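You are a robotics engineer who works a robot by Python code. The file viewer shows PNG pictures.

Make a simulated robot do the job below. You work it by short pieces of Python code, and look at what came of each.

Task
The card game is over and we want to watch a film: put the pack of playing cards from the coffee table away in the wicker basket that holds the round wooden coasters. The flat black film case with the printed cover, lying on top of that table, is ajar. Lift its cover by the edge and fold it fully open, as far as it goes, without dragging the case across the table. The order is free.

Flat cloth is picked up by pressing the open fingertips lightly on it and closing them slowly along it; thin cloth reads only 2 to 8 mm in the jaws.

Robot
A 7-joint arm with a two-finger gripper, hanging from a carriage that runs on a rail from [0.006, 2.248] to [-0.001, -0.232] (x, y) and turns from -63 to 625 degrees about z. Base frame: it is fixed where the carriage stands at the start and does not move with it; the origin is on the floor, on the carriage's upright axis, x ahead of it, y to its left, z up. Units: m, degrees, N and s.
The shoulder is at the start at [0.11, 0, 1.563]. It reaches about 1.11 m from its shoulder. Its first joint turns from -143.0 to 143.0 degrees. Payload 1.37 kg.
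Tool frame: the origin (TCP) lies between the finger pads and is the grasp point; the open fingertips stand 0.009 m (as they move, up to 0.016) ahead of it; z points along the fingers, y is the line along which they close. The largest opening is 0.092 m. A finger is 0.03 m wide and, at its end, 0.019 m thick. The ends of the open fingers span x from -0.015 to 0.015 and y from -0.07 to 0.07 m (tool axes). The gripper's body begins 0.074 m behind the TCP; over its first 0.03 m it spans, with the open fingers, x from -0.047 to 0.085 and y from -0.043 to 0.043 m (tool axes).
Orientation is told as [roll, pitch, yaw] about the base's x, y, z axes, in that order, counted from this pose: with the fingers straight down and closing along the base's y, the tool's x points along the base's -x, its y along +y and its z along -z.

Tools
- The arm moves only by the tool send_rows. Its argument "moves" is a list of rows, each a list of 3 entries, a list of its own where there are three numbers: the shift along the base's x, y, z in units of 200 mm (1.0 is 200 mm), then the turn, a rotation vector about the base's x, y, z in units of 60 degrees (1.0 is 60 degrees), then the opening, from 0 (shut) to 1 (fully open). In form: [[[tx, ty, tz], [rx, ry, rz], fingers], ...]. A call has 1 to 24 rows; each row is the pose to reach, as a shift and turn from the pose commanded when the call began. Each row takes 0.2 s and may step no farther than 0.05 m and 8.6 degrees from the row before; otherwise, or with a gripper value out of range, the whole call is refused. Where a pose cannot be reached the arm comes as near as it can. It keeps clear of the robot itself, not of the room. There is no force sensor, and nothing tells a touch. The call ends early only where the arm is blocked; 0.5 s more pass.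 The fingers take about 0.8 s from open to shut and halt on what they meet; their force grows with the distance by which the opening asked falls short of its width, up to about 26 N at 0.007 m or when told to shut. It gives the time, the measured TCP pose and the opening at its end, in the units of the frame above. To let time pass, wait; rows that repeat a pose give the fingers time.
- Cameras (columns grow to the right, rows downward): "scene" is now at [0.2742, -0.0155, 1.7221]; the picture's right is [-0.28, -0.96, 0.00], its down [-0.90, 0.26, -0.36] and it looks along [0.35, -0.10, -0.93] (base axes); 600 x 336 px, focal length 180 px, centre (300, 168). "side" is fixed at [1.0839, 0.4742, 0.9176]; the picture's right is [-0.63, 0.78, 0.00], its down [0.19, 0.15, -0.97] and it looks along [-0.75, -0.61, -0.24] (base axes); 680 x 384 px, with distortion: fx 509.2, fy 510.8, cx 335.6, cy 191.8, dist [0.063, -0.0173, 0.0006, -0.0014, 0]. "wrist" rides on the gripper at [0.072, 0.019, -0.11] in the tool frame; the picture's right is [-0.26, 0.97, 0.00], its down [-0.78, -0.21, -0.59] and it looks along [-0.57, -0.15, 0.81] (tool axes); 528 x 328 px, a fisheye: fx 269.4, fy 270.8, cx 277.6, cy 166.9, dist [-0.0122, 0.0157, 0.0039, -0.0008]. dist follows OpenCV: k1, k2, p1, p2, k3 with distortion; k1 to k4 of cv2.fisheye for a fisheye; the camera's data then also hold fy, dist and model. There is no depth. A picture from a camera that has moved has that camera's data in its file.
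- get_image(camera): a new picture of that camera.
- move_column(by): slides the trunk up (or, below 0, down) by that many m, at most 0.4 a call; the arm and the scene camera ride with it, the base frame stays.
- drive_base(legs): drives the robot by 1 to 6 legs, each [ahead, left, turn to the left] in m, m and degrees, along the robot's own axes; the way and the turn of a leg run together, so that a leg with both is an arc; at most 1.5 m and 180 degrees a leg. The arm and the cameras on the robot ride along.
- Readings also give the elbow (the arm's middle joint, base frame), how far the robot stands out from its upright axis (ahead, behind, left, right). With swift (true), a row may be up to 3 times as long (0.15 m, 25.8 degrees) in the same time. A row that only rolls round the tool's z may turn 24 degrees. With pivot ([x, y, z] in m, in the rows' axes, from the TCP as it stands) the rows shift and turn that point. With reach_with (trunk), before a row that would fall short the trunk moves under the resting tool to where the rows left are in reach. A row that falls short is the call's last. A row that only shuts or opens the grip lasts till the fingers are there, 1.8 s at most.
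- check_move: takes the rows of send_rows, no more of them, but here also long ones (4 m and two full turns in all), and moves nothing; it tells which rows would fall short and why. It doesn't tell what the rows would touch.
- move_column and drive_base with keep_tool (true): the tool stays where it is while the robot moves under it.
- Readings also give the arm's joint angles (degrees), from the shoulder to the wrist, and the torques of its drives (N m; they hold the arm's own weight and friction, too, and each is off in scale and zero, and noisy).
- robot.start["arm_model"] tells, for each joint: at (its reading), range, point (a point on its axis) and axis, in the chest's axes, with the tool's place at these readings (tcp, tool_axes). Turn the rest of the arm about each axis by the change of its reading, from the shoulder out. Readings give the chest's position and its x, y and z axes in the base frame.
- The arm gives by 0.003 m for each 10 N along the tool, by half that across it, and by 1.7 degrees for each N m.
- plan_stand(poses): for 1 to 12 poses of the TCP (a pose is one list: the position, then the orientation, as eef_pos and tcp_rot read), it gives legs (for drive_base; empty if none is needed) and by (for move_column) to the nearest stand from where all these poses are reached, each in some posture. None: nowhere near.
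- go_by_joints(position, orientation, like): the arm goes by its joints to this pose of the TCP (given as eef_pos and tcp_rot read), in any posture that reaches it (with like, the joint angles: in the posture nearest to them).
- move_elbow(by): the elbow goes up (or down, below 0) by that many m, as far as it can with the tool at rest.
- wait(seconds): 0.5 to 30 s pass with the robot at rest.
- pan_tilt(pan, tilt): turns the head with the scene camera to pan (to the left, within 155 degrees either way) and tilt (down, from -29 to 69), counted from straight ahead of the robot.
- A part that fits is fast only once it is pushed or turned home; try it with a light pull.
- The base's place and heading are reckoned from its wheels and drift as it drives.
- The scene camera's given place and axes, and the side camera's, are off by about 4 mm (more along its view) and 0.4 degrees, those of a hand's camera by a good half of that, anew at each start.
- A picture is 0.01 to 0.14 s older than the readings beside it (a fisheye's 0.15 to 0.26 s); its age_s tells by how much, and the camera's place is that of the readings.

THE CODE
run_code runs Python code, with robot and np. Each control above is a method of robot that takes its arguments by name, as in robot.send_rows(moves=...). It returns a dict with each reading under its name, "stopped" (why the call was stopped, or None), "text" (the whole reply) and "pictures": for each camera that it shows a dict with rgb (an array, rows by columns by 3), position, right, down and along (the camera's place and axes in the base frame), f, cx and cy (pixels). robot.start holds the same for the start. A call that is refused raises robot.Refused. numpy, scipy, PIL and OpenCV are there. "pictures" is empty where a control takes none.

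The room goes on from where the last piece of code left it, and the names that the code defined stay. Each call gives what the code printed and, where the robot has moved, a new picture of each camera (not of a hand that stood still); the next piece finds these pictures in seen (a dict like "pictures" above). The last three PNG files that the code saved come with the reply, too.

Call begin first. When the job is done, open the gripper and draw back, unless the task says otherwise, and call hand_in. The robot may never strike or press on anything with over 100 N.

Request:
begin()

```text
The code runs in /workdir/runs/start0.
time_s: 0.0
eef_pos: [0.0918, -0.5999, 0.8436]
tcp_rot: [0.1, 0.0, 0.0]
grip_width: 0.0916
joint angles: [84.5, 14.1, 5.2, 13.3, 7.7, -32.0, -90.8]
joint torques: [-0.7, 15.55, 1.24, 3.62, 0.08, 0.14, 0.05]
elbow: [0.0967, -0.3739, 1.1312]
trunk travel left (down, up): [-0.475, 0.106]
robot x, y, heading: [0.0025, 0.0002, -0.0]
stands out: [0.324, 0.14, 0.1, 0.671]
chest position: [-0.0002, 0.0006, 1.4781]
chest axes: [[1.0, 0.0, 0.0], [0.0, 1.0, 0.0], [0.0, 0.0, 1.0]]
head pan, tilt: [-16.1, 68.8]
at 0 s; pictures: scene, wrist, side
```

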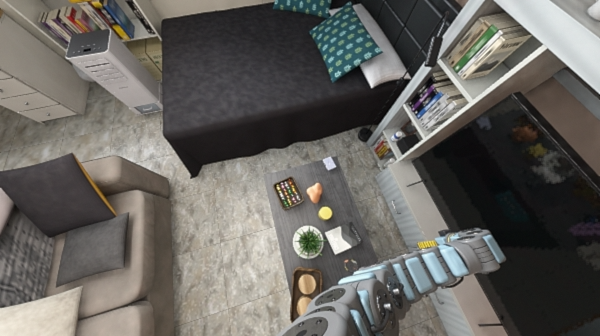

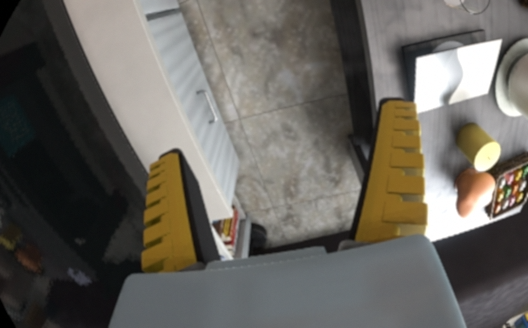

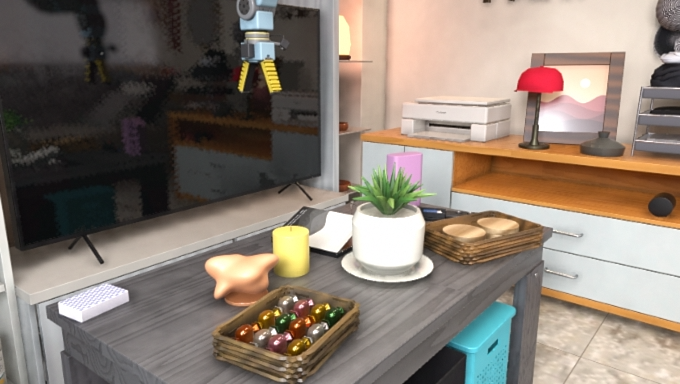

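```python
import json
from PIL import Image
s=robot.start
for k,v in s.items():
    if k!='pictures': print(k, v)
for c,p in s['pictures'].items():
    print(c,{k:v for k,v in p.items() if k!='rgb'})
def save(p,name,scale=2,crop=None):
    im=Image.fromarray(p['rgb'] if isinstance(p,dict) else p)
    if crop: im=im.crop(crop)
    im=im.resize((int(im.width*scale),int(im.height*scale)),Image.LANCZOS)
    im.save(name)
save(s['pictures']['scene'],'a.png',5,(230,130,430,336))
save(s['pictures']['side'],'b.png',2.2)
save(s['pictures']['wrist'],'c.png',2.5)
```

```text
stopped None
text time_s: 0.0
eef_pos: [0.0918, -0.5999, 0.8436]
tcp_rot: [0.1, 0.0, 0.0]
grip_width: 0.0916
joint angles: [84.5, 14.1, 5.2, 13.3, 7.7, -32.0, -90.8]
joint torques: [-0.7, 15.55, 1.24, 3.62, 0.08, 0.14, 0.05]
elbow: [0.0967, -0.3739, 1.1312]
trunk travel left (down, up): [-0.475, 0.106]
robot x, y, heading: [0.0025, 0.0002, -0.0]
stands out: [0.324, 0.14, 0.1, 0.671]
chest position: [-0.0002, 0.0006, 1.4781]
chest axes: [[1.0, 0.0, 0.0], [0.0, 1.0, 0.0], [0.0, 0.0, 1.0]]
head pan, tilt: [-16.1, 68.8]
time_s 0.0
eef_pos [0.0918, -0.5999, 0.8436]
tcp_rot [0.1, 0.0, 0.0]
grip_width 0.0916
joint angles [84.5, 14.1, 5.2, 13.3, 7.7, -32.0, -90.8]
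joint torques [-0.7, 15.55, 1.24, 3.62, 0.08, 0.14, 0.05]
elbow [0.0967, -0.3739, 1.1312]
trunk travel left (down, up) [-0.475, 0.106]
robot x, y, heading [0.0025, 0.0002, -0.0]
stands out [0.324, 0.14, 0.1, 0.671]
chest position [-0.0002, 0.0006, 1.4781]
chest axes [[1.0, 0.0, 0.0], [0.0, 1.0, 0.0], [0.0, 0.0, 1.0]]
head pan, tilt [-16.1, 68.8]
arm_model {'at': [84.49, 14.1, 5.21, 13.28, 7.72, -31.95, -90.75], 'range': [[-141.0, 141.0], [-24.0, 37.0], [-36.0, 36.0], [-17.0, 37.0], [-164.0, 164.0], [-39.0, 39.0], [-172.0, 172.0]], 'point': [[0.11, 0.0, 0.085], [0.1147, -0.0486, -0.1262], [0.1173, -0.1404, -0.2268], [0.0948, -0.3742, -0.3466], [0.094, -0.442, -0.3397], [0.0919, -0.5999, -0.4213], [0.0919, -0.5999, -0.4813]], 'axis': [[0.0, 0.0, -1.0], [-2.9861, -0.288, 0.0], [-0.142, 1.4722, -1.3463], [-3.9626, 0.1069, 0.5348], [-0.0131, -0.9947, 0.1021], [-2.9997, 0.0394, 0.0001], [0.0, 0.0, -1.0]], 'slides': [False, False, False, False, False, False, False], 'tcp': [0.0919, -0.5999, -0.6343], 'tool_axes': [[-1.0, 0.0, 0.0], [0.0, 1.0, 0.0], [0.0, 0.0, -1.0]]}
scene {'position': array([ 0.2742, -0.0155,  1.7221]), 'right': array([-0.2766, -0.961 ,  0.    ]), 'down': array([-0.8957,  0.2578, -0.3624]), 'along': array([ 0.3482, -0.1002, -0.932 ]), 'f': 180.2, 'cx': 300.0, 'cy': 168.0, 'age_s': 0.029}
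wrist {'position': array([ 0.0188, -0.579 ,  0.9538]), 'right': array([ 2.621e-01,  9.651e-01, -3.000e-04]), 'down': array([ 0.7794, -0.2115,  0.5897]), 'along': array([ 0.5691, -0.1548, -0.8075]), 'f': 269.4, 'cx': 277.6, 'cy': 166.9, 'fy': 270.8, 'dist': array([-0.0122,  0.0157,  0.0039, -0.0008]), 'model': 'fisheye', 'age_s': 0.221}
side {'position': array([1.0839, 0.4742, 0.9176]), 'right': array([-0.6287,  0.7777,  0.    ]), 'down': array([ 0.1892,  0.1529, -0.97  ]), 'along': array([-0.7543, -0.6098, -0.2433]), 'f': 509.2, 'cx': 335.6, 'cy': 191.8, 'fy': 510.8, 'dist': array([ 0.063 , -0.0173,  0.0006, -0.0014,  0.    ]), 'model': 'radial', 'age_s': 0.035}
at 0 s; pictures: a.png, b.png, c.png
```

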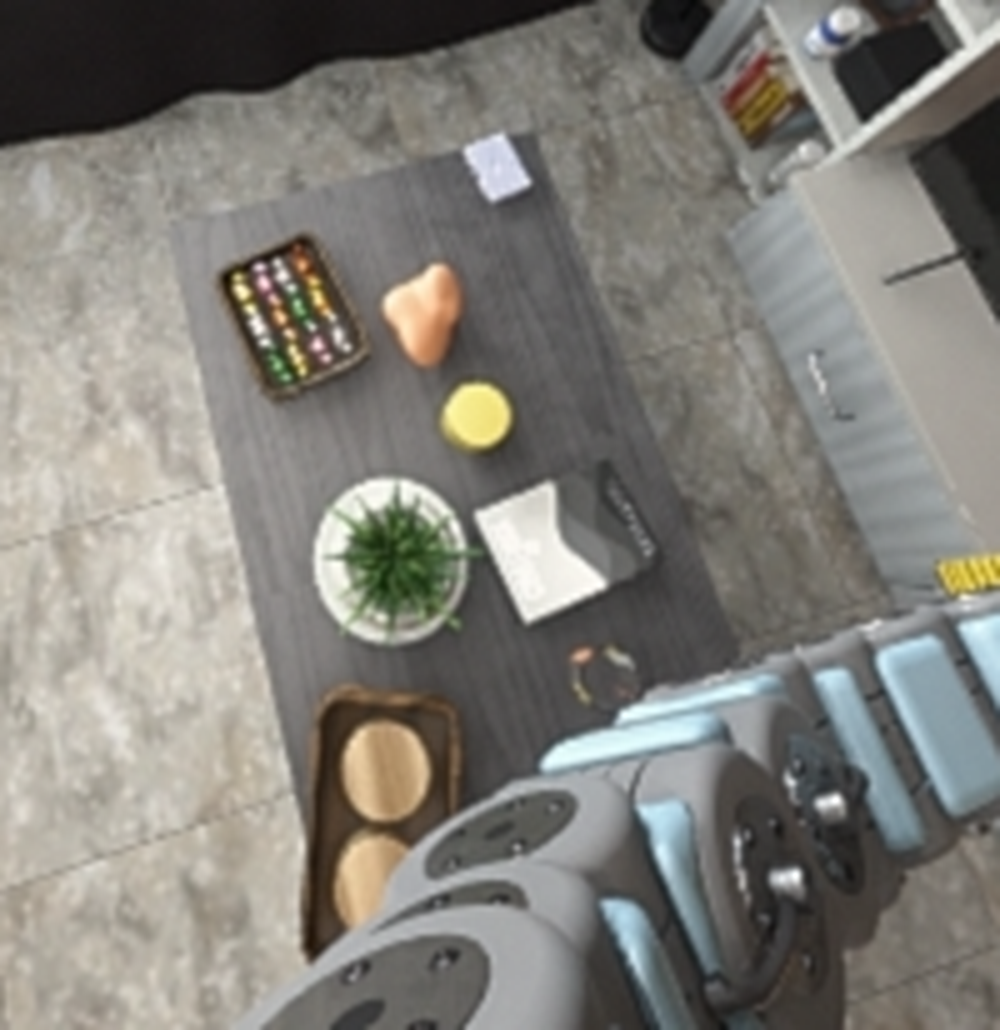

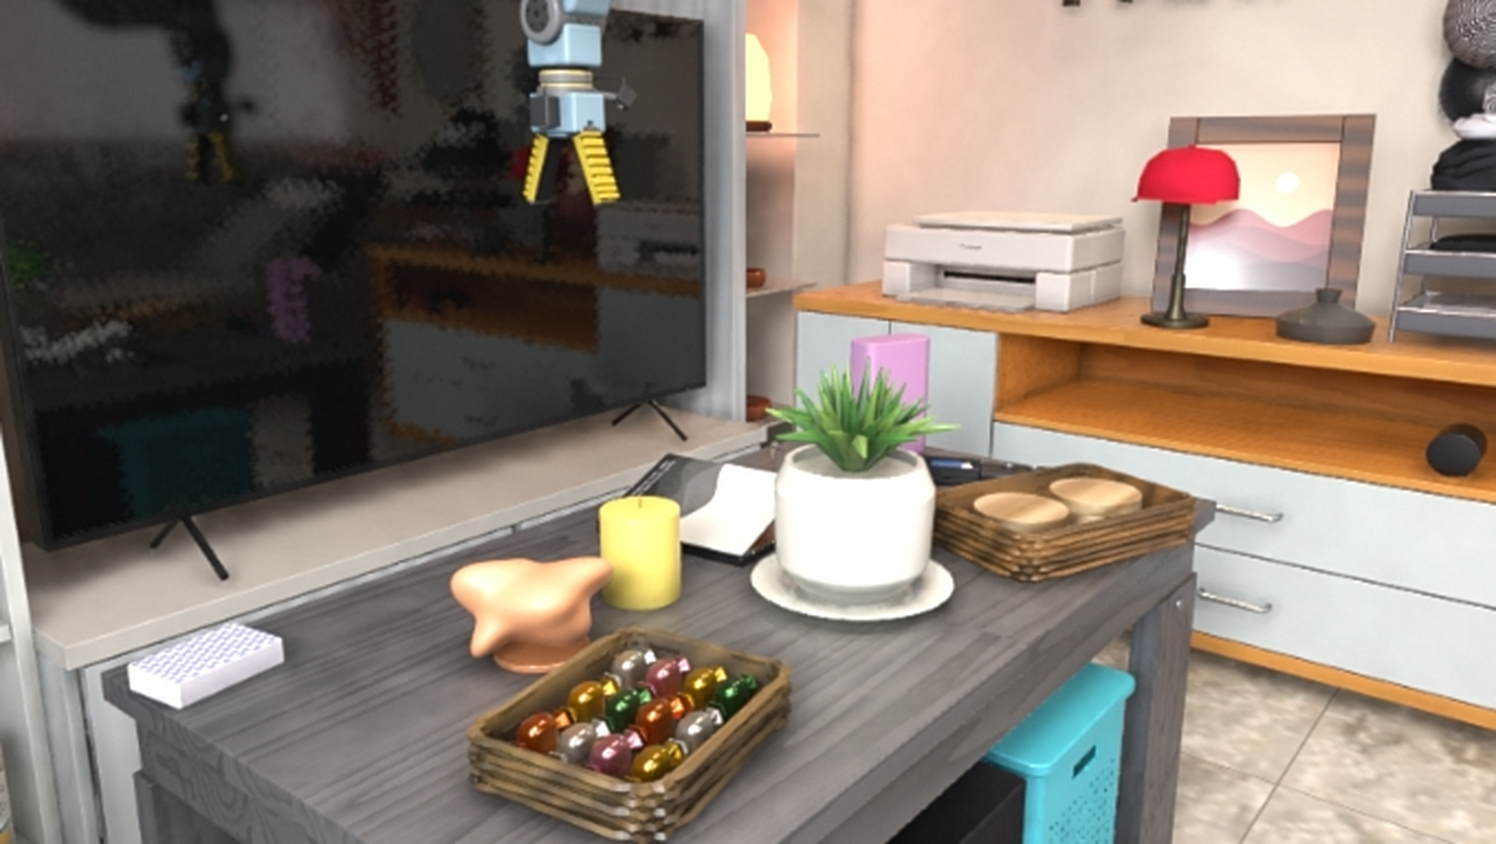

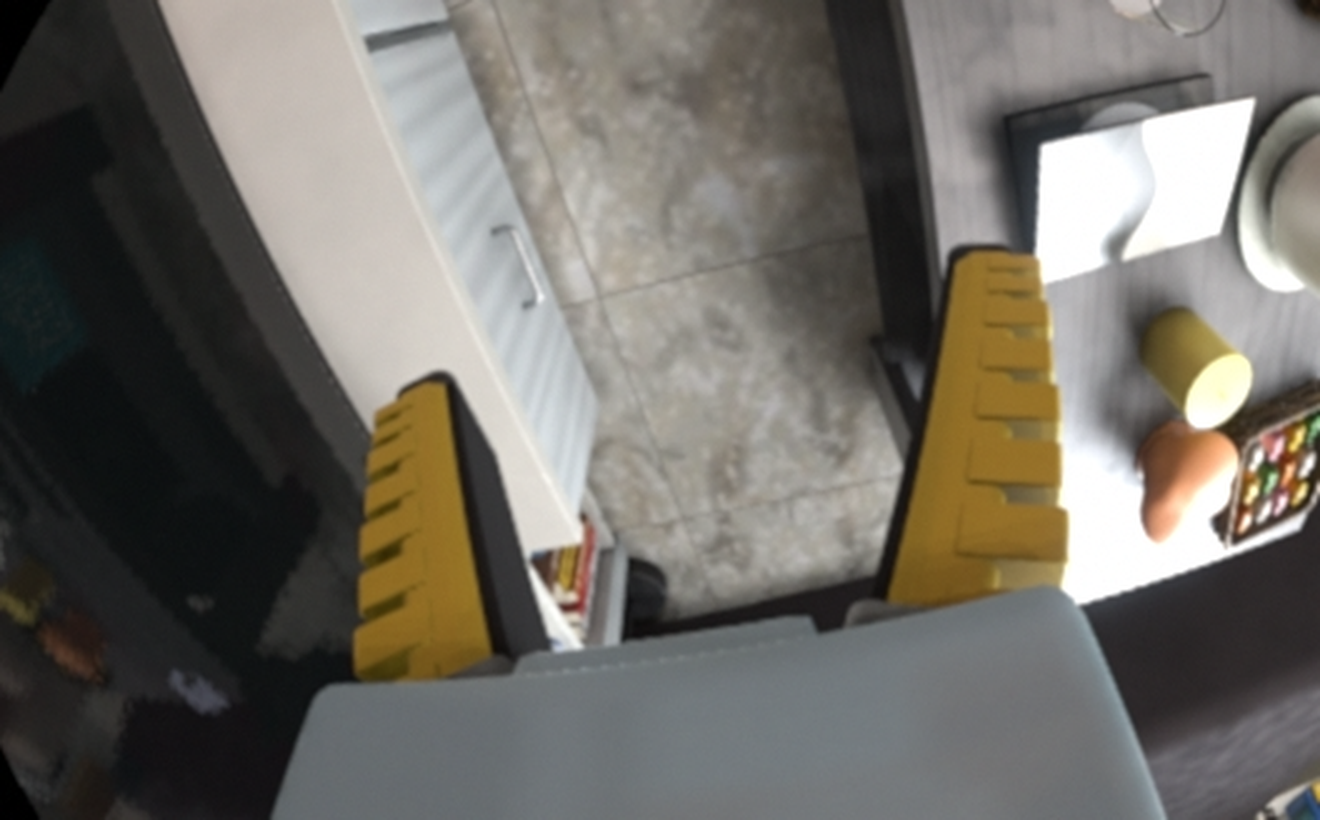

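```python
import cv2
from scipy.spatial.transform import Rotation as Rot
np.set_printoptions(precision=4,suppress=True)
def ray(p,u,v):
    f=p['f'];fy=p.get('fy',f)
    K=np.array([[f,0,p['cx']],[0,fy,p['cy']],[0,0,1.]])
    pt=np.array([[[u,v]]],float)
    m=p.get('model')
    if m=='fisheye':
        x=(u-p['cx'])/f;y=(v-p['cy'])/fy; td=np.hypot(x,y); k=p['dist']; t=td
        for i in range(20):
            t=td/(1+k[0]*t**2+k[1]*t**4+k[2]*t**6+k[3]*t**8)
        s=np.sin(t)/max(td,1e-9); d=np.array([x*s,y*s,np.cos(t)])
    elif m=='radial':
        q=cv2.undistortPoints(pt,K,np.array(p['dist']))[0,0]; d=np.array([q[0],q[1],1])
    else: d=np.array([(u-p['cx'])/f,(v-p['cy'])/fy,1])
    w=d[0]*np.array(p['right'])+d[1]*np.array(p['down'])+d[2]*np.array(p['along'])
    return np.array(p['position']),w/np.linalg.norm(w)
def proj(p,X):
    X=np.array(X,float)-p['position']; c=np.array([X@p['right'],X@p['down'],X@p['along']])
    f=p['f'];fy=p.get('fy',f); m=p.get('model')
    if m=='fisheye':
        r=np.hypot(c[0],c[1]); t=np.arctan2(r,c[2]);k=p['dist']; td=t*(1+k[0]*t**2+k[1]*t**4+k[2]*t**6+k[3]*t**8)
        return np.array([p['cx']+f*td*c[0]/r,p['cy']+fy*td*c[1]/r])
    x,y=c[0]/c[2],c[1]/c[2]
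    if m=='radial':
        k1,k2,p1,p2,k3=p['dist']; r2=x*x+y*y; s=1+k1*r2+k2*r2*r2+k3*r2**3
        x,y=x*s+2*p1*x*y+p2*(r2+2*x*x), y*s+p1*(r2+2*y*y)+2*p2*x*y
    return np.array([p['cx']+f*x,p['cy']+fy*y])
def onz(p,u,v,z):
    o,d=ray(p,u,v); return o+d*(z-o[2])/d[2]
def tri(*obs):
    A=np.zeros((3,3));b=np.zeros(3);R=[]
    for p,u,v in obs:
        o,d=ray(p,u,v);M=np.eye(3)-np.outer(d,d);A+=M;b+=M@o;R.append((o,M))
    X=np.linalg.solve(A,b); return X,np.array([np.linalg.norm(M@(X-o)) for o,M in R])
P0=s['pictures']
sc,sd,wr=P0['scene'],P0['side'],P0['wrist']
def S(u,v): return (sc,230+u/5-.5,130+v/5-.5)
def D(u,v): return (sd,u/2.2-.5,v/2.2-.5)
def W(u,v): return (wr,u/2.5-.5,v/2.5-.5)
print('candle top',tri(S(478,414),D(640,507),W(1218,388)))
print('cards',tri(S(497,167),D(207,648)))
print('table corner',tri(S(535,132),D(103,672)))
print('cover corner 1',tri(S(605,461),D(669,455)))
print('cover corner hinge',tri(S(475,512),D(742,557),W(1220,233)))
print('coaster',tri(S(386,770),D(1021,505)))
print('coaster2',tri(S(378,880),D(1095,489)))
```

```text
candle top (array([ 0.3723, -0.214 ,  0.5828]), array([0.0082, 0.0085, 0.0075]))
cards (array([ 0.7048, -0.3574,  0.5309]), array([0.0059, 0.0059]))
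table corner (array([ 0.7508, -0.4369,  0.5051]), array([0.0045, 0.0045]))
cover corner 1 (array([ 0.2643, -0.3116,  0.6042]), array([0.0226, 0.0226]))
cover corner hinge (array([ 0.2643, -0.1806,  0.5127]), array([0.0063, 0.0058, 0.005 ]))
coaster (array([0.0394, 0.0097, 0.554 ]), array([0.0047, 0.0047]))
coaster2 (array([-0.0553,  0.0482,  0.5559]), array([0.0035, 0.0035]))
at 0 s; pictures: none, as the robot has not moved
```

```python
R0=np.diag([-1.,1,-1])
def rpy2R(r): return Rot.from_euler('xyz',r,degrees=True).as_matrix()@R0
def R2rpy(R): return Rot.from_matrix(R@R0.T).as_euler('xyz',degrees=True)
st={'p':np.array(s['eef_pos']),'R':rpy2R([0,0,0]),'g':1.0,'last':s}
def show(r):
    print('t',r['time_s'],'pos',r['eef_pos'],'rot',r['tcp_rot'],'grip',r['grip_width'],'stopped',r['stopped'])
    print('   J',r['joint angles'],'T',r['joint torques'],'elbow',r['elbow'])
def sync(r):
    st['p']=np.array(r['eef_pos']);st['R']=rpy2R(r['tcp_rot']);st['last']=r
def interp(p0,Ra,g0,p1,Rb,g1,dp=0.03,da=6):
    rv=Rot.from_matrix(Rb@Ra.T).as_rotvec()
    n=int(max(1,np.ceil(np.linalg.norm(p1-p0)/dp),np.ceil(np.degrees(np.linalg.norm(rv))/da)))
    return [(p0+(p1-p0)*i/n,Rot.from_rotvec(rv*i/n).as_matrix()@Ra,g0+(g1-g0)*i/n) for i in range(1,n+1)]
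def rows_of(ws):
    return [[list(map(float,(p-st['p'])/0.2)),list(map(float,Rot.from_matrix(R@st['R'].T).as_rotvec(degrees=True)/60)),float(np.clip(g,0,1))] for p,R,g in ws]
def run(ws,verbose=True,**kw):
    r=None
    for i in range(0,len(ws),24):
        ch=ws[i:i+24]
        r=robot.send_rows(moves=rows_of(ch),**kw)
        st['p'],st['R'],st['g']=ch[-1]; st['last']=r
        ep=np.linalg.norm(np.array(r['eef_pos'])-st['p']); ea=np.degrees(Rot.from_matrix(rpy2R(r['tcp_rot'])@st['R'].T).magnitude())
        if r['stopped'] or ep>0.015 or ea>5:
            print('!! deviation',ep,ea,r['text']); sync(r); break
    if verbose: show(r)
    return r
def move(p=None,rpy=None,g=None,R=None,dp=0.03,da=6,**kw):
    p=st['p'] if p is None else np.array(p,float)
    R=(st['R'] if rpy is None else rpy2R(rpy)) if R is None else R
    g=st['g'] if g is None else g
    return run(interp(st['p'],st['R'],st['g'],p,R,g,dp,da),**kw)
def check(p,rpy=None,R=None):
    R=rpy2R(rpy) if R is None else R
    r=robot.check_move(moves=rows_of([(np.array(p,float),R,st['g'])])); print(r['text'])
def pics():
    return {c:robot.get_image(camera=c)['pictures'][c] for c in ['scene','wrist','side']}
check([0.2,-0.3,0.84],[0,0,0])
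check([0.25,-0.3,0.75],[0,0,0])
check([0.7,-0.357,0.52],[0,0,0])
check([0.0,0.0,0.56],[0,0,0])
```

```text
every row is in reach
every row is in reach
would fall short: row 1 (row 1: the arm can't take that pose from this posture; short by 0.413 m and 0.0 degrees; the last pose is in reach with the trunk moved by -0.45 m; with reach_with the robot looks for a place from which the rows are in reach)
every row is in reach
at 0 s; pictures: scene, wrist, side
```

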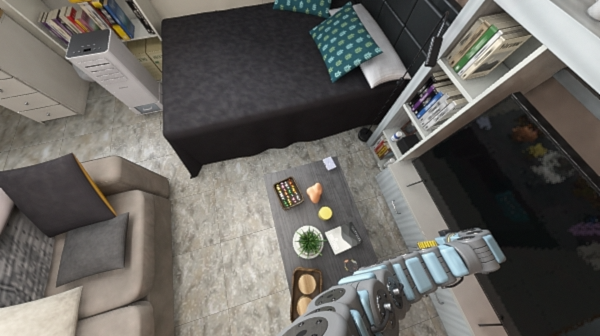

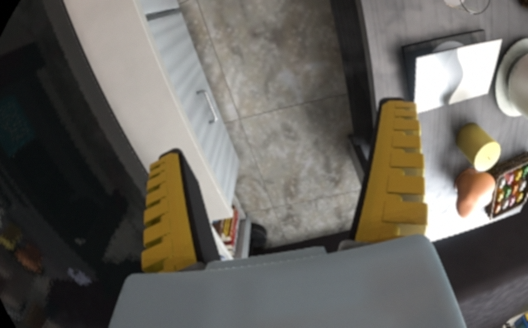

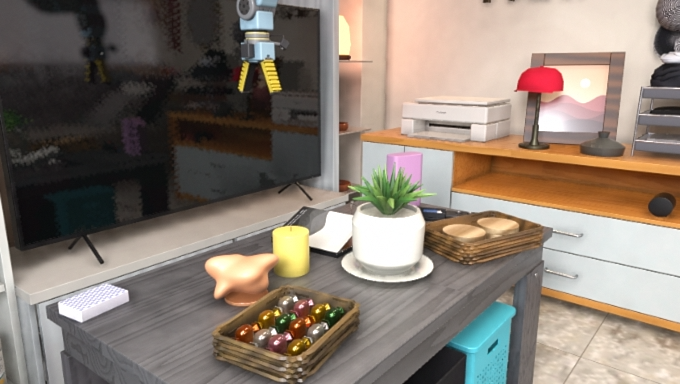

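```python
r=move([0.08,-0.27,0.84],[0,0,0])
V={}
V['a']=pics()
save(V['a']['wrist'],'a.png',2.5); save(V['a']['scene'],'b.png',5,(230,130,430,336))
```

```text
t 2.9 pos [0.0797, -0.2694, 0.8411] rot [-0.3, 0.1, 0.0] grip 0.0916 stopped None
   J [98.4, -5.1, 25.0, 34.8, 50.6, -35.8, -60.9] T [-1.22, 5.35, 1.33, 2.35, 0.19, 0.0, 0.0] elbow [-0.0335, -0.0678, 1.0914]
at 3 s; pictures: scene, wrist, side, a.png, b.png
```

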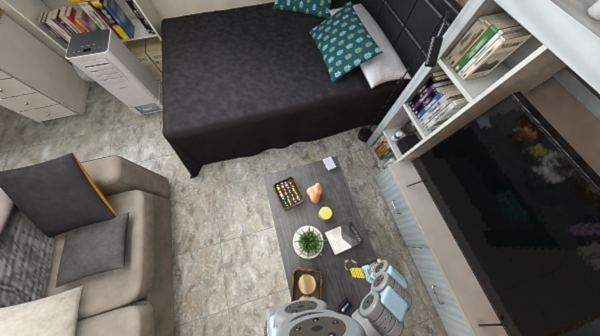

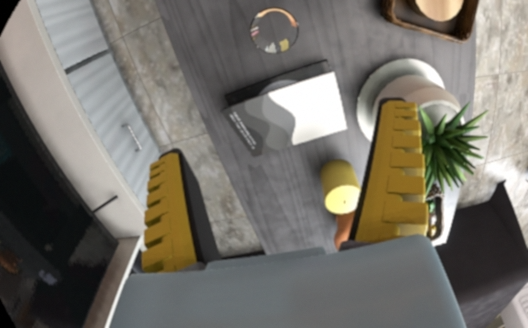

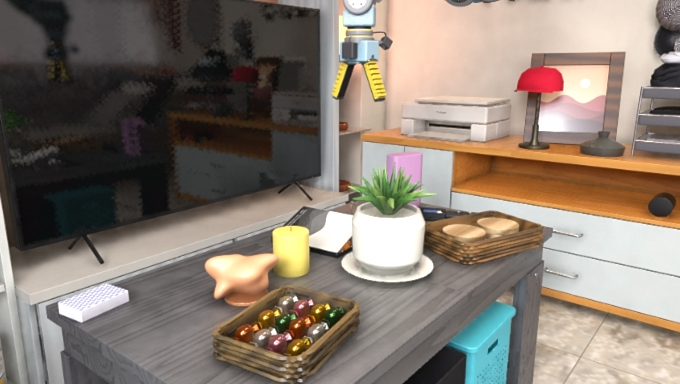

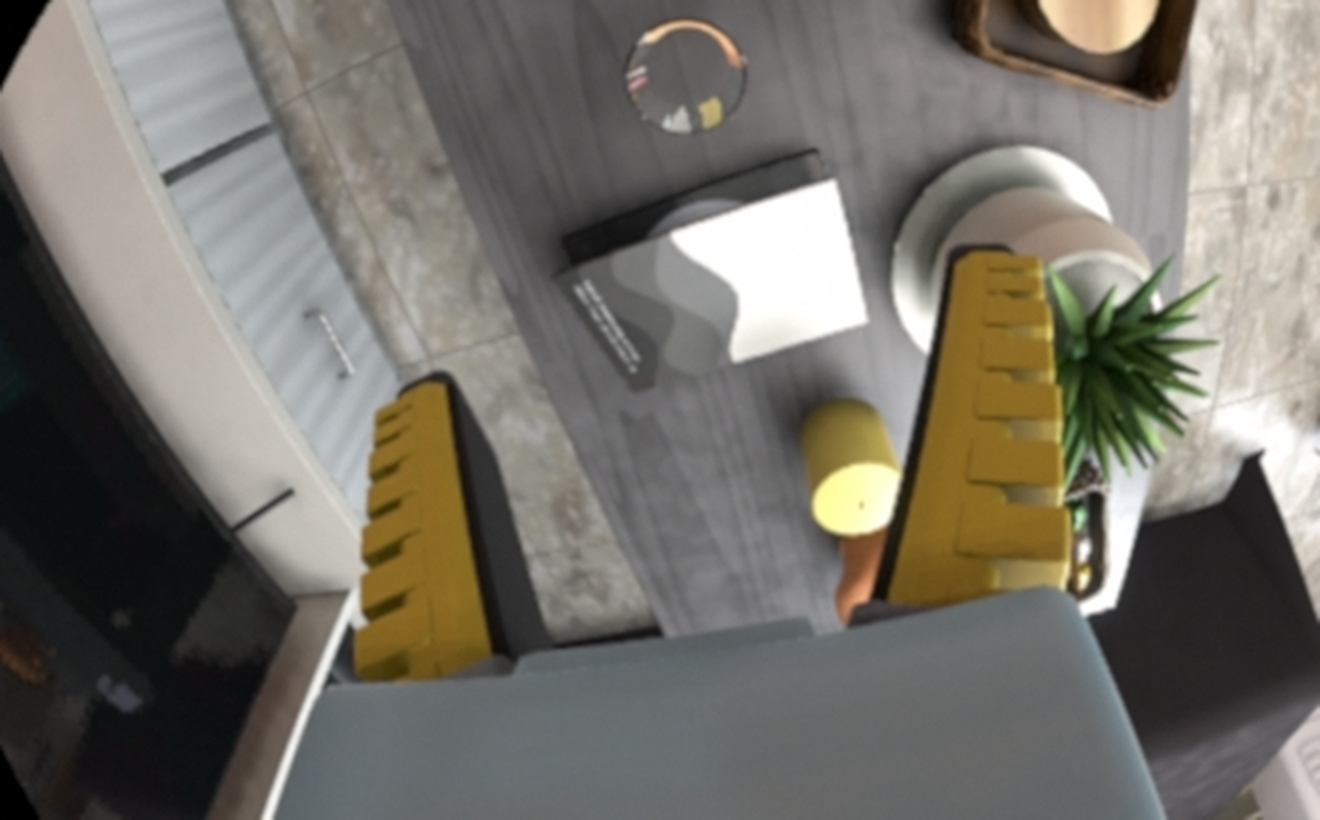

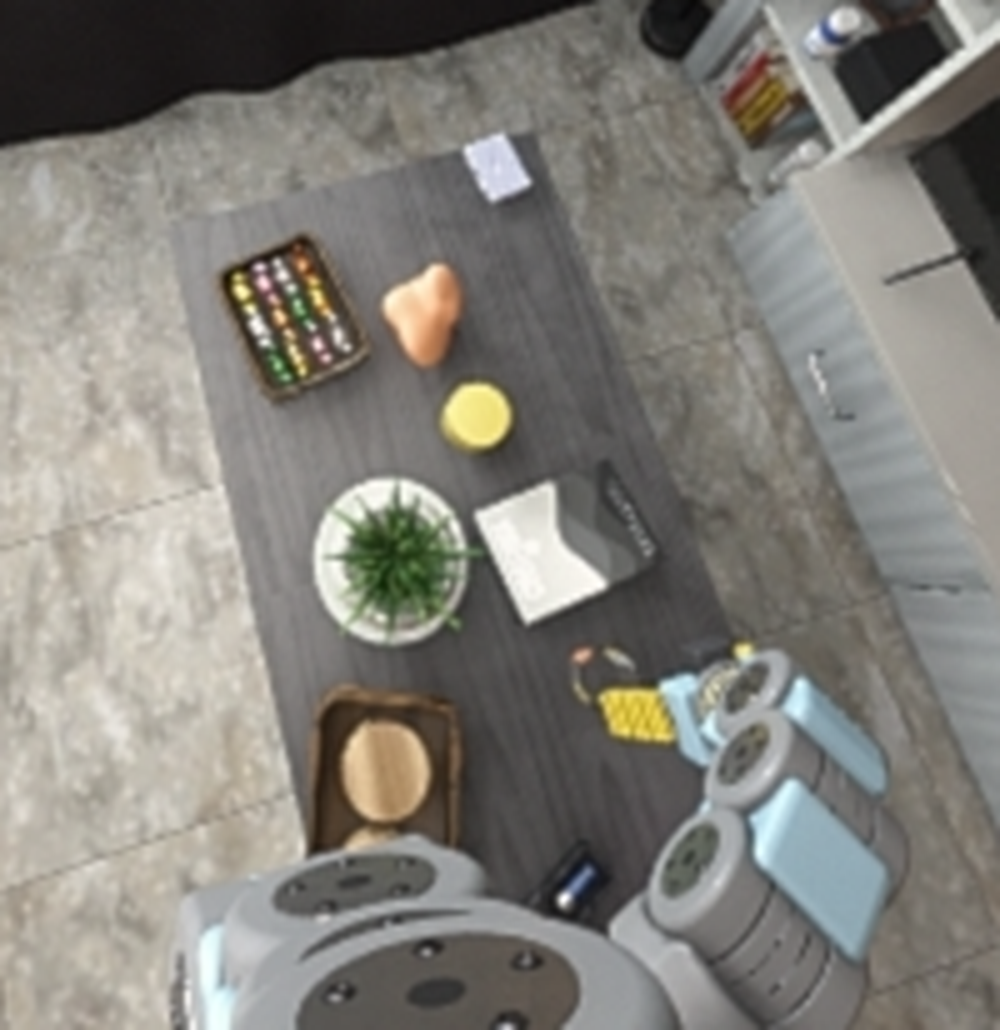

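```python
r=move([-0.08,-0.27,0.86],[0,0,0])
V['b']=pics()
save(V['b']['wrist'],'a.png',2.5); save(V['b']['scene'],'b.png',5,(230,130,430,336))
print(onz(V['a']['wrist'],687/2.5,77/2.5,0.505))
```

```text
t 4.5 pos [-0.0816, -0.2693, 0.861] rot [0.0, -0.2, 0.0] grip 0.0916 stopped None
   J [118.7, -1.9, 30.1, 31.9, 62.5, -34.3, -85.8] T [-0.9, 7.95, 3.12, 0.37, 0.07, -0.12, 0.04] elbow [-0.1027, -0.0439, 1.1282]
[ 0.0599 -0.2694  0.505 ]
at 5 s; pictures: scene, wrist, side, a.png, b.png
```

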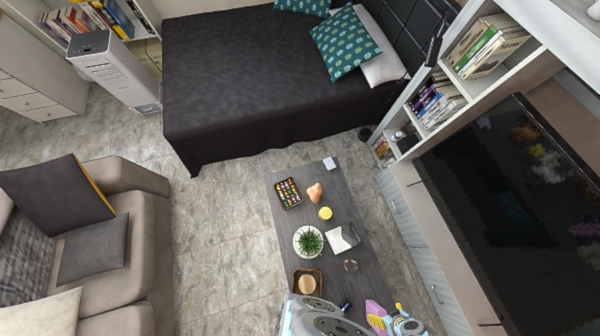

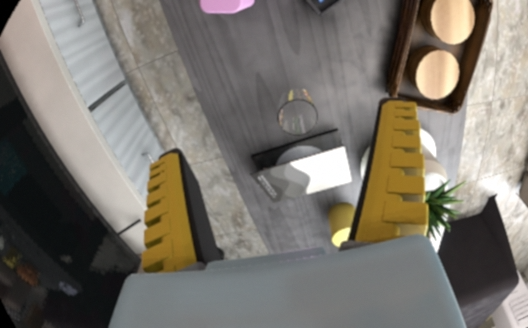

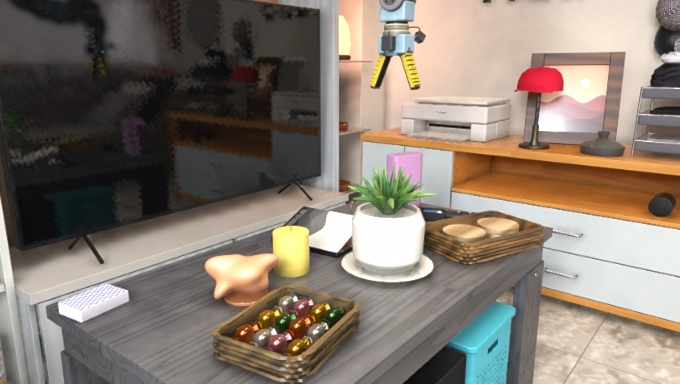

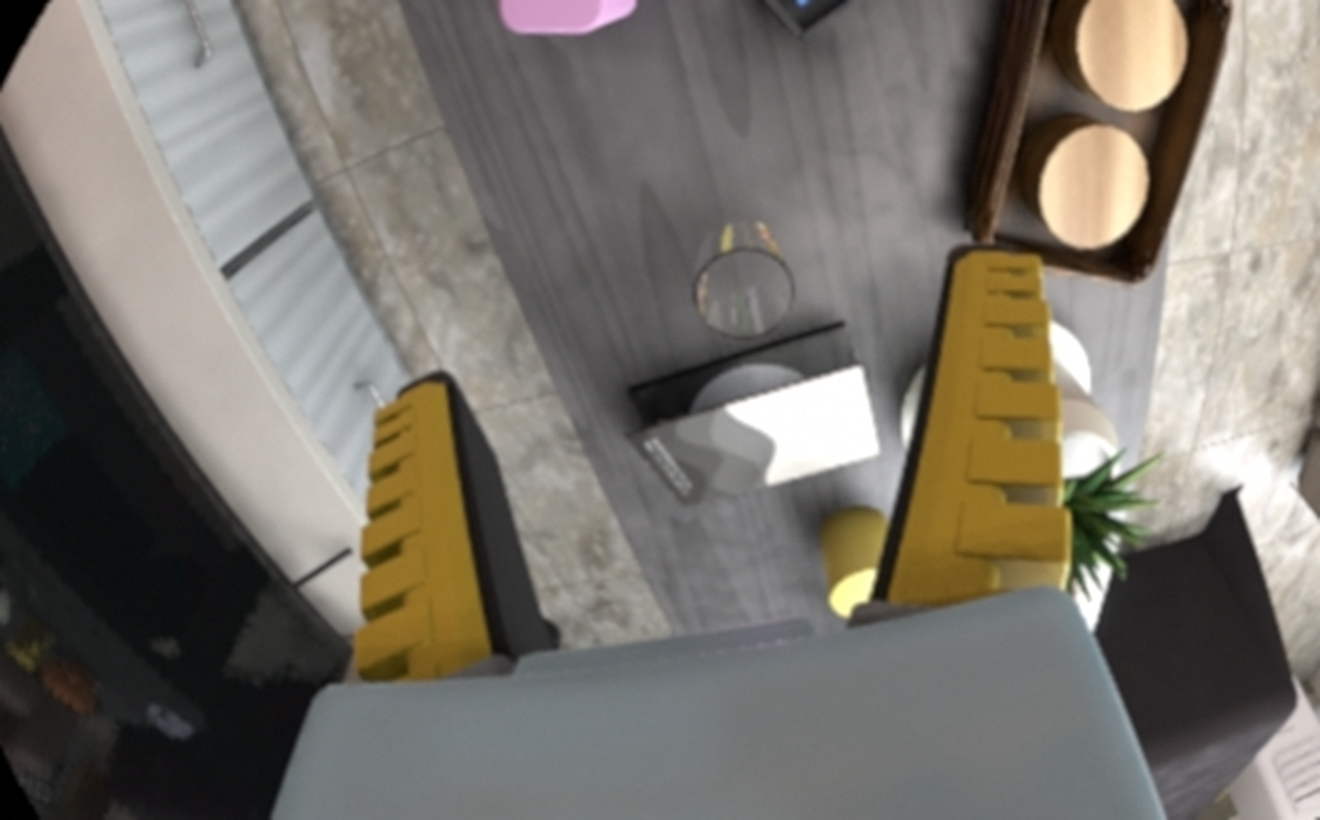

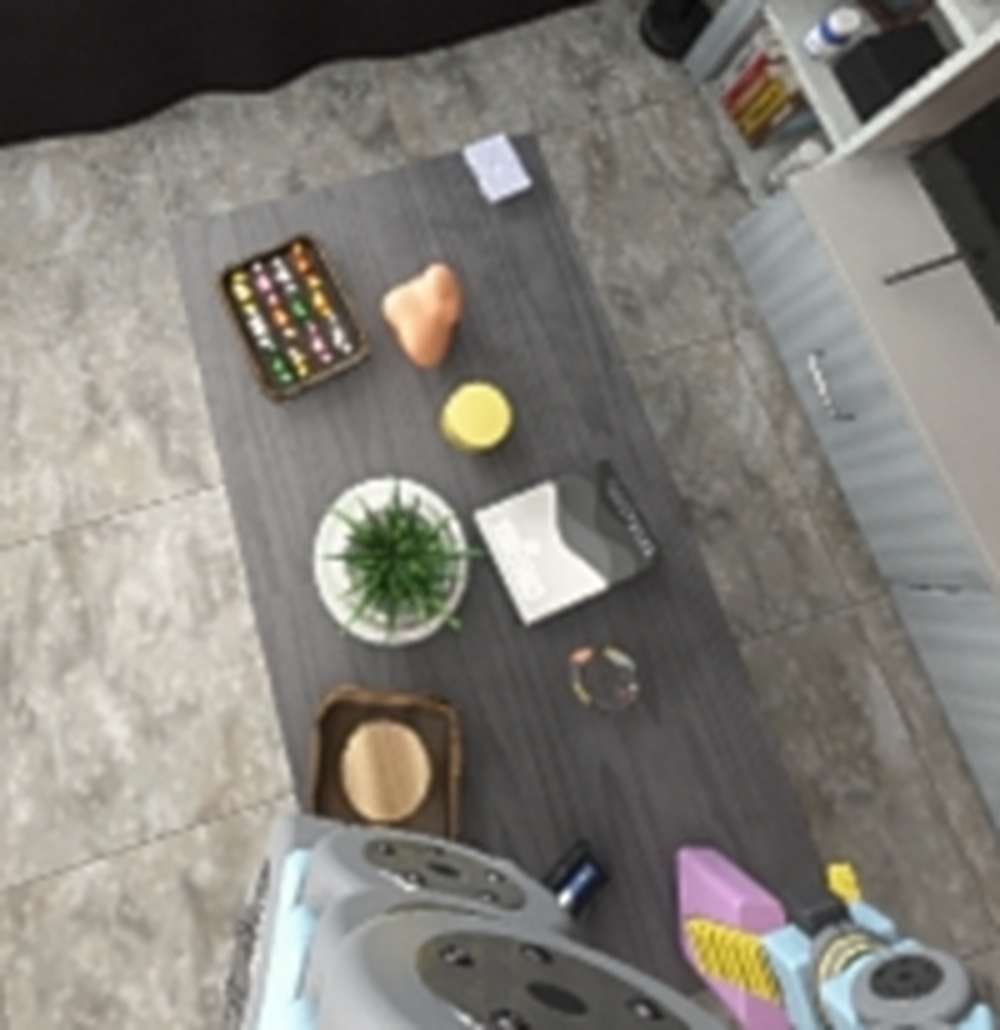

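```python
def O(k,u,v,c='wrist',sc=2.5): return (V[k][c],u/sc-.5,v/sc-.5)
print('cover free +y',tri(W(1256,97),O('a',836,180),O('b',862,366)))
print('cover free -y',tri(W(1040,143),O('a',556,276),O('b',629,436)))
print('cover hinge +y',tri(W(1220,233),O('a',867,322),O('b',879,453)))
print('cover hinge -y',tri(O('a',640,391),O('b',690,504)))
print('base free +y',tri(W(1210,75),O('a',818,149),O('b',843,322)))
print('base free -y',tri(W(1005,116),O('a',561,238),O('b',628,389)))
print('glass rim',tri(O('a',687,77),O('b',744,293),S(603,679)))
print('candle top',tri(W(1218,388),O('a',857,498)))
check([-0.12,0.03,0.80],[0,0,0])
```

```text
cover free +y (array([ 0.1319, -0.1963,  0.5545]), array([0.0017, 0.0035, 0.0037]))
cover free -y (array([ 0.1506, -0.3846,  0.5497]), array([0.0011, 0.0029, 0.0027]))
cover hinge +y (array([ 0.2602, -0.1859,  0.5097]), array([0.0019, 0.0033, 0.0045]))
cover hinge -y (array([ 0.3027, -0.3792,  0.4716]), array([0.0007, 0.0007]))
base free +y (array([ 0.1253, -0.1977,  0.4992]), array([0.0028, 0.0034, 0.0055]))
base free -y (array([ 0.1421, -0.387 ,  0.4972]), array([0.0019, 0.0034, 0.0043]))
glass rim (array([ 0.0538, -0.2646,  0.5384]), array([0.004 , 0.0058, 0.0098]))
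candle top (array([ 0.3667, -0.2215,  0.5824]), array([0.0018, 0.0018]))
would fall short: row 1 (row 1: joint 1, 3 at its end (1 is at the shoulder); short by 0.185 m and 0.0 degrees; the last pose is in reach with the trunk moved by 0.05 m; with reach_with the robot looks for a place from which the rows are in reach)
at 5 s; pictures: scene, wrist, side
```

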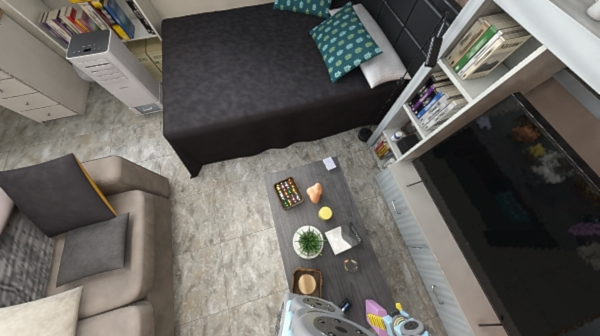

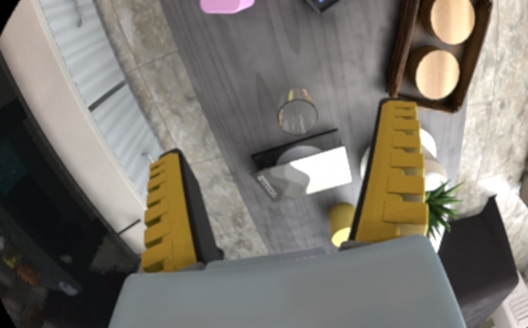

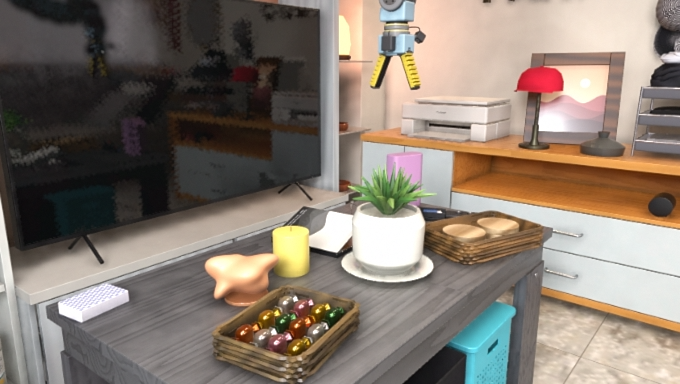

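```python
AM=s['arm_model']
q0=np.array(AM['at']);PT=np.array(AM['point']);AX=np.array(AM['axis']);RNG=np.array(AM['range'])
def fk(q,chest=None,cax=None):
    T=np.eye(4);pts=[]
    for i in range(7):
        pts.append((T@np.r_[PT[i],1])[:3])
        Rm=Rot.from_rotvec(AX[i]*np.radians(q[i]-q0[i])).as_matrix()
        M=np.eye(4);M[:3,:3]=Rm;M[:3,3]=PT[i]-Rm@PT[i];T=T@M
    p=(T@np.r_[AM['tcp'],1])[:3];R=T[:3,:3]@np.array(AM['tool_axes']).T
    pts=np.array(pts)
    if chest is not None:
        C=np.array(cax).T; p=C@p+chest;R=C@R;pts=pts@C.T+chest
    return p,R,pts
r=st['last']
p,R,pts=fk(r['joint angles'],np.array(r['chest position']),r['chest axes'])
print(p,R2rpy(R),r['eef_pos'],r['tcp_rot']);print(pts)
print(robot.plan_stand(poses=[[0.705,-0.357,0.51,0,0,0],[0.65,-0.357,0.75,0,0,0]])['text'])
print(robot.plan_stand(poses=[[0.705,-0.357,0.51,0,0,0],[0.65,-0.357,0.75,0,0,0],[0,0.03,0.56,0,0,0],[0,0.03,0.75,0,0,0]])['text'])
print(robot.plan_stand(poses=[[0.15,-0.37,0.55,90,0,0]])['text'])
```

```text
[-0.121  -0.2241  0.8263] [ 0.0161 -0.152   0.0411] [-0.0816, -0.2693, 0.861] [0.0, -0.2, 0.0]
[[ 0.1093  0.0008  1.5639]
 [ 0.0859 -0.042   1.3527]
 [ 0.0869 -0.0272  1.2173]
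 [-0.1389  0.0083  1.0858]
 [-0.134  -0.0579  1.1009]
 [-0.1215 -0.2242  1.0393]
 [-0.1214 -0.2242  0.9793]]
legs: [[0.0, 0.0, -30.0]]
by: -0.4
legs: None
by: None
legs: [[-0.0006, -0.2284, 0.0]]
by: -0.4
at 5 s; pictures: scene, wrist, side
```

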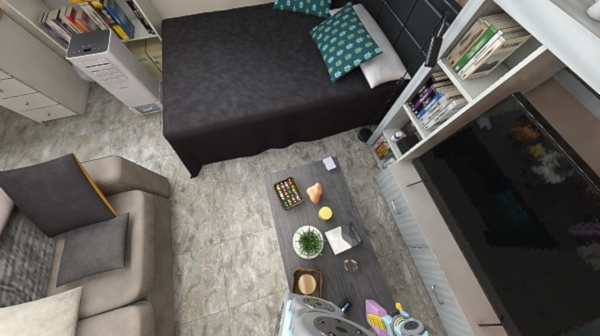

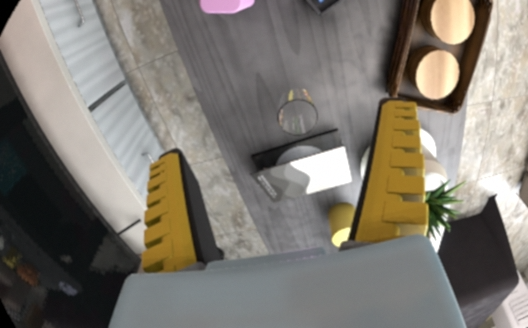

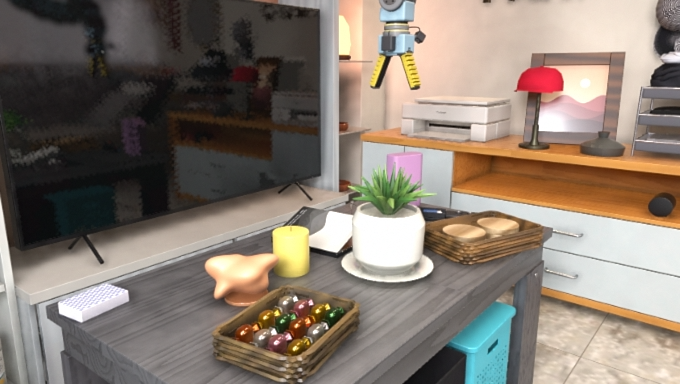

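```python
def snap(k,w=0.5):
    r=robot.wait(seconds=w); st['last']=r
    V[k]=pics(); V[k]['r']=r
    return V[k]
snap('b2')
move([0.08,-0.33,0.82],[0,0,0])
move([0.13,-0.33,0.68],[0,0,0]); snap('c')
move([0.24,-0.33,0.68],[0,0,0]); snap('d')
save(V['c']['wrist'],'a.png',2.5); save(V['d']['wrist'],'b.png',2.5)
check([0.22,-0.40,0.68],[0,0,90])
check([0.22,-0.40,0.68],[30,0,90])
```

```text
t 6.7 pos [0.0795, -0.3308, 0.8212] rot [0.1, 0.0, 0.0] grip 0.0916 stopped None
   J [84.9, -2.7, 24.9, 30.3, 50.7, -34.1, -61.1] T [-0.24, 6.93, 3.47, 1.06, 0.23, 0.01, 0.05] elbow [-0.0276, -0.1314, 1.0889]
t 8.2 pos [0.1296, -0.3291, 0.6806] rot [0.1, -0.1, 0.0] grip 0.0916 stopped None
   J [58.4, -2.5, 17.8, 21.2, 36.2, -26.1, -61.6] T [-0.06, 7.54, 6.98, 0.81, 0.08, -0.04, -0.02] elbow [0.0324, -0.1464, 1.0215]
t 9.9 pos [0.239, -0.33, 0.6799] rot [0.0, 0.0, 0.0] grip 0.0916 stopped None
   J [48.8, -0.5, 12.8, 20.7, 25.9, -27.4, -51.8] T [0.15, 8.08, 4.55, 2.0, 0.24, 0.11, 0.01] elbow [0.1075, -0.1598, 1.0094]
every row is in reach
every row is in reach
at 10 s; pictures: scene, wrist, side, a.png, b.png
```

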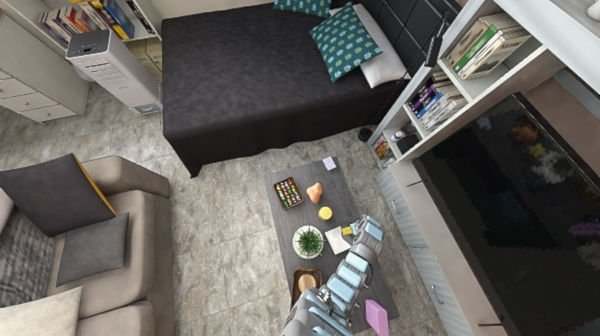

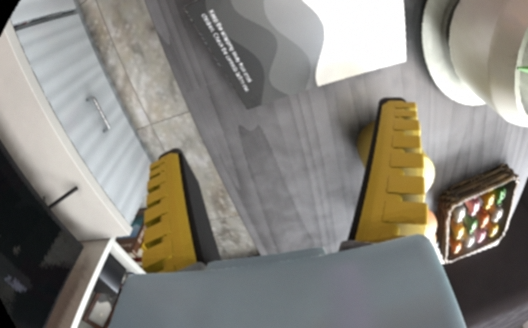

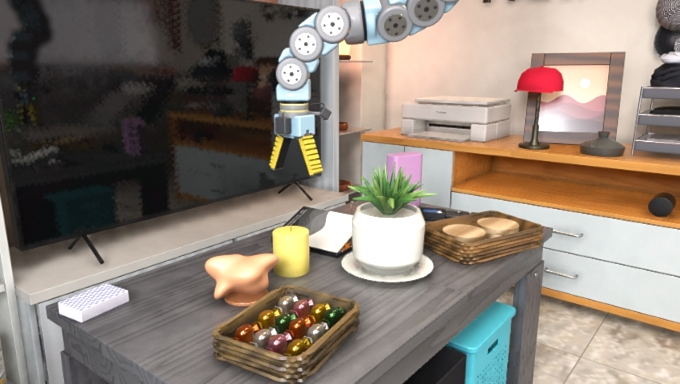

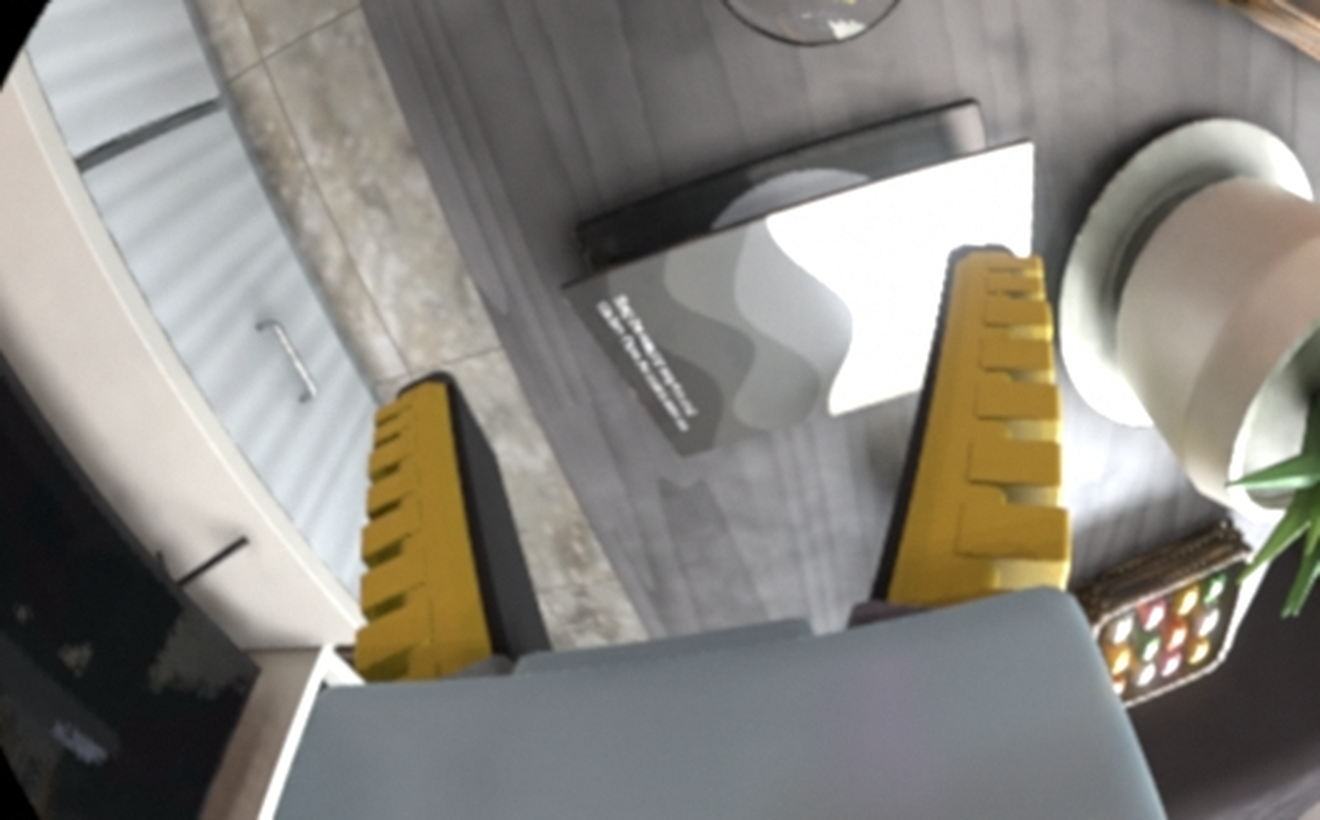

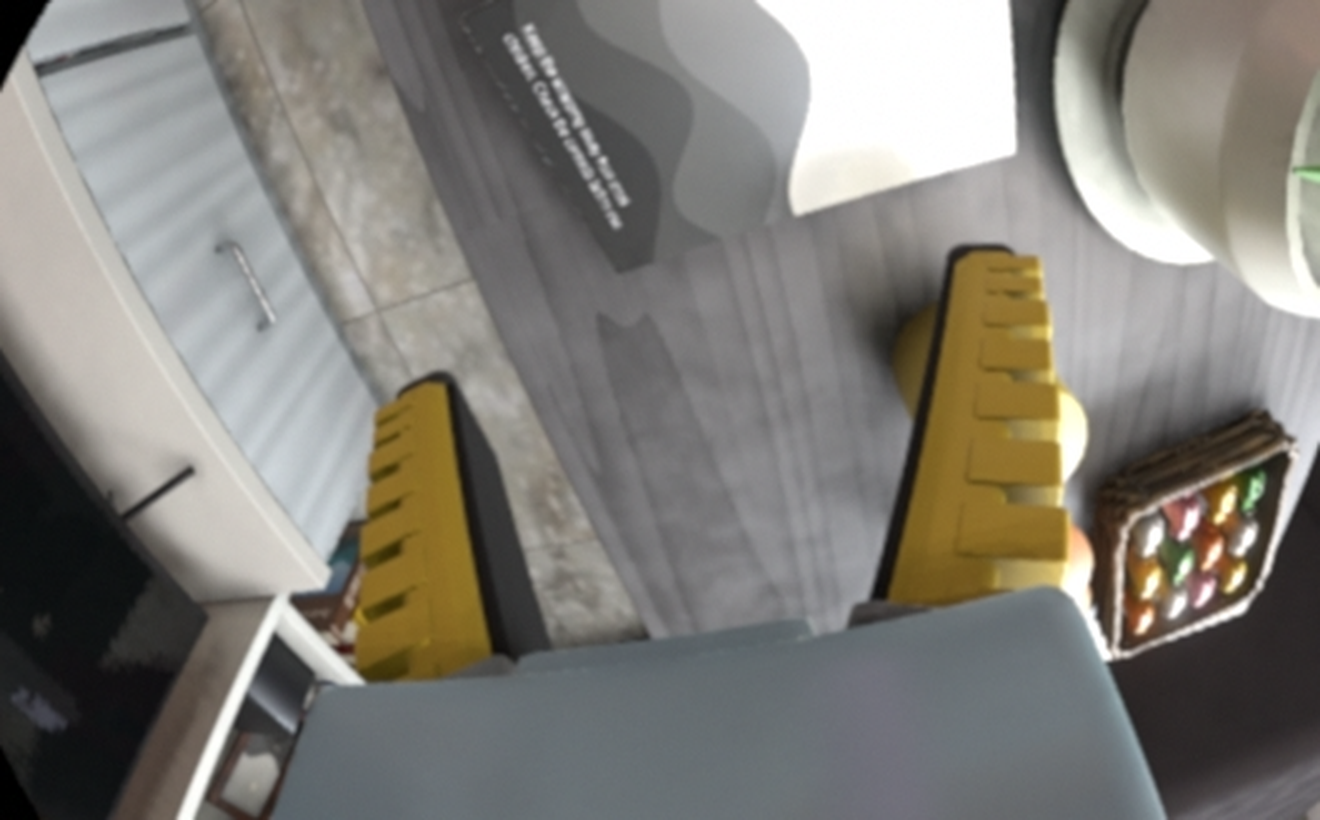

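```python
move([0.24,-0.42,0.68],[0,0,90]); snap('e')
move([0.22,-0.47,0.60],[35,0,90] if False else None,R=Rot.from_euler('x',35,degrees=True).as_matrix()@rpy2R([0,0,90])); snap('f')
save(V['e']['wrist'],'a.png',2.5); save(V['f']['wrist'],'b.png',2.5)
```

```text
t 13.8 pos [0.2419, -0.4182, 0.6802] rot [-0.1, 0.1, 90.1] grip 0.0916 stopped None
   J [33.1, 3.9, 20.5, 12.2, 42.9, -23.5, -150.3] T [-1.28, 8.76, 10.92, 1.8, 0.03, 0.09, -0.01] elbow [0.1437, -0.2454, 1.0457]
!! deviation 0.06638034347606221 24.600200119254577 time_s: 15.6
eef_pos: [0.2335, -0.4349, 0.6547]
tcp_rot: [0.0, -10.4, 90.1]
grip_width: 0.0916
joint angles: [58.3, 14.8, 8.5, 0.9, 17.7, -20.2, -171.8]
joint torques: [-0.86, 11.62, 3.82, 1.25, 0.21, -0.29, 0.08]
elbow: [0.2083, -0.3299, 1.0754]
out of reach, approached as far as the arm can: row 2 (row 2: joint 7 at its end (1 is at the shoulder); short by 0.003 m and 1.0 degrees)
joints allow a turn about the tool's z of: [340.0, 0.0]
trunk travel left (down, up): [-0.475, 0.106]
robot x, y, heading: [0.0025, 0.0002, -0.0]
stands out: [0.324, 0.14, 0.107, 0.554]
chest position: [-0.0003, -0.0004, 1.4781]
chest axes: [[1.0, 0.0001, 0.0], [-0.0001, 1.0, 0.0001], [0.0, -0.0001, 1.0]]
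head pan, tilt: [-16.1, 68.8]
t 15.6 pos [0.2335, -0.4349, 0.6547] rot [0.0, -10.4, 90.1] grip 0.0916 stopped None
   J [58.3, 14.8, 8.5, 0.9, 17.7, -20.2, -171.8] T [-0.86, 11.62, 3.82, 1.25, 0.21, -0.29, 0.08] elbow [0.2083, -0.3299, 1.0754]
at 16 s; pictures: scene, wrist, side, a.png, b.png
```

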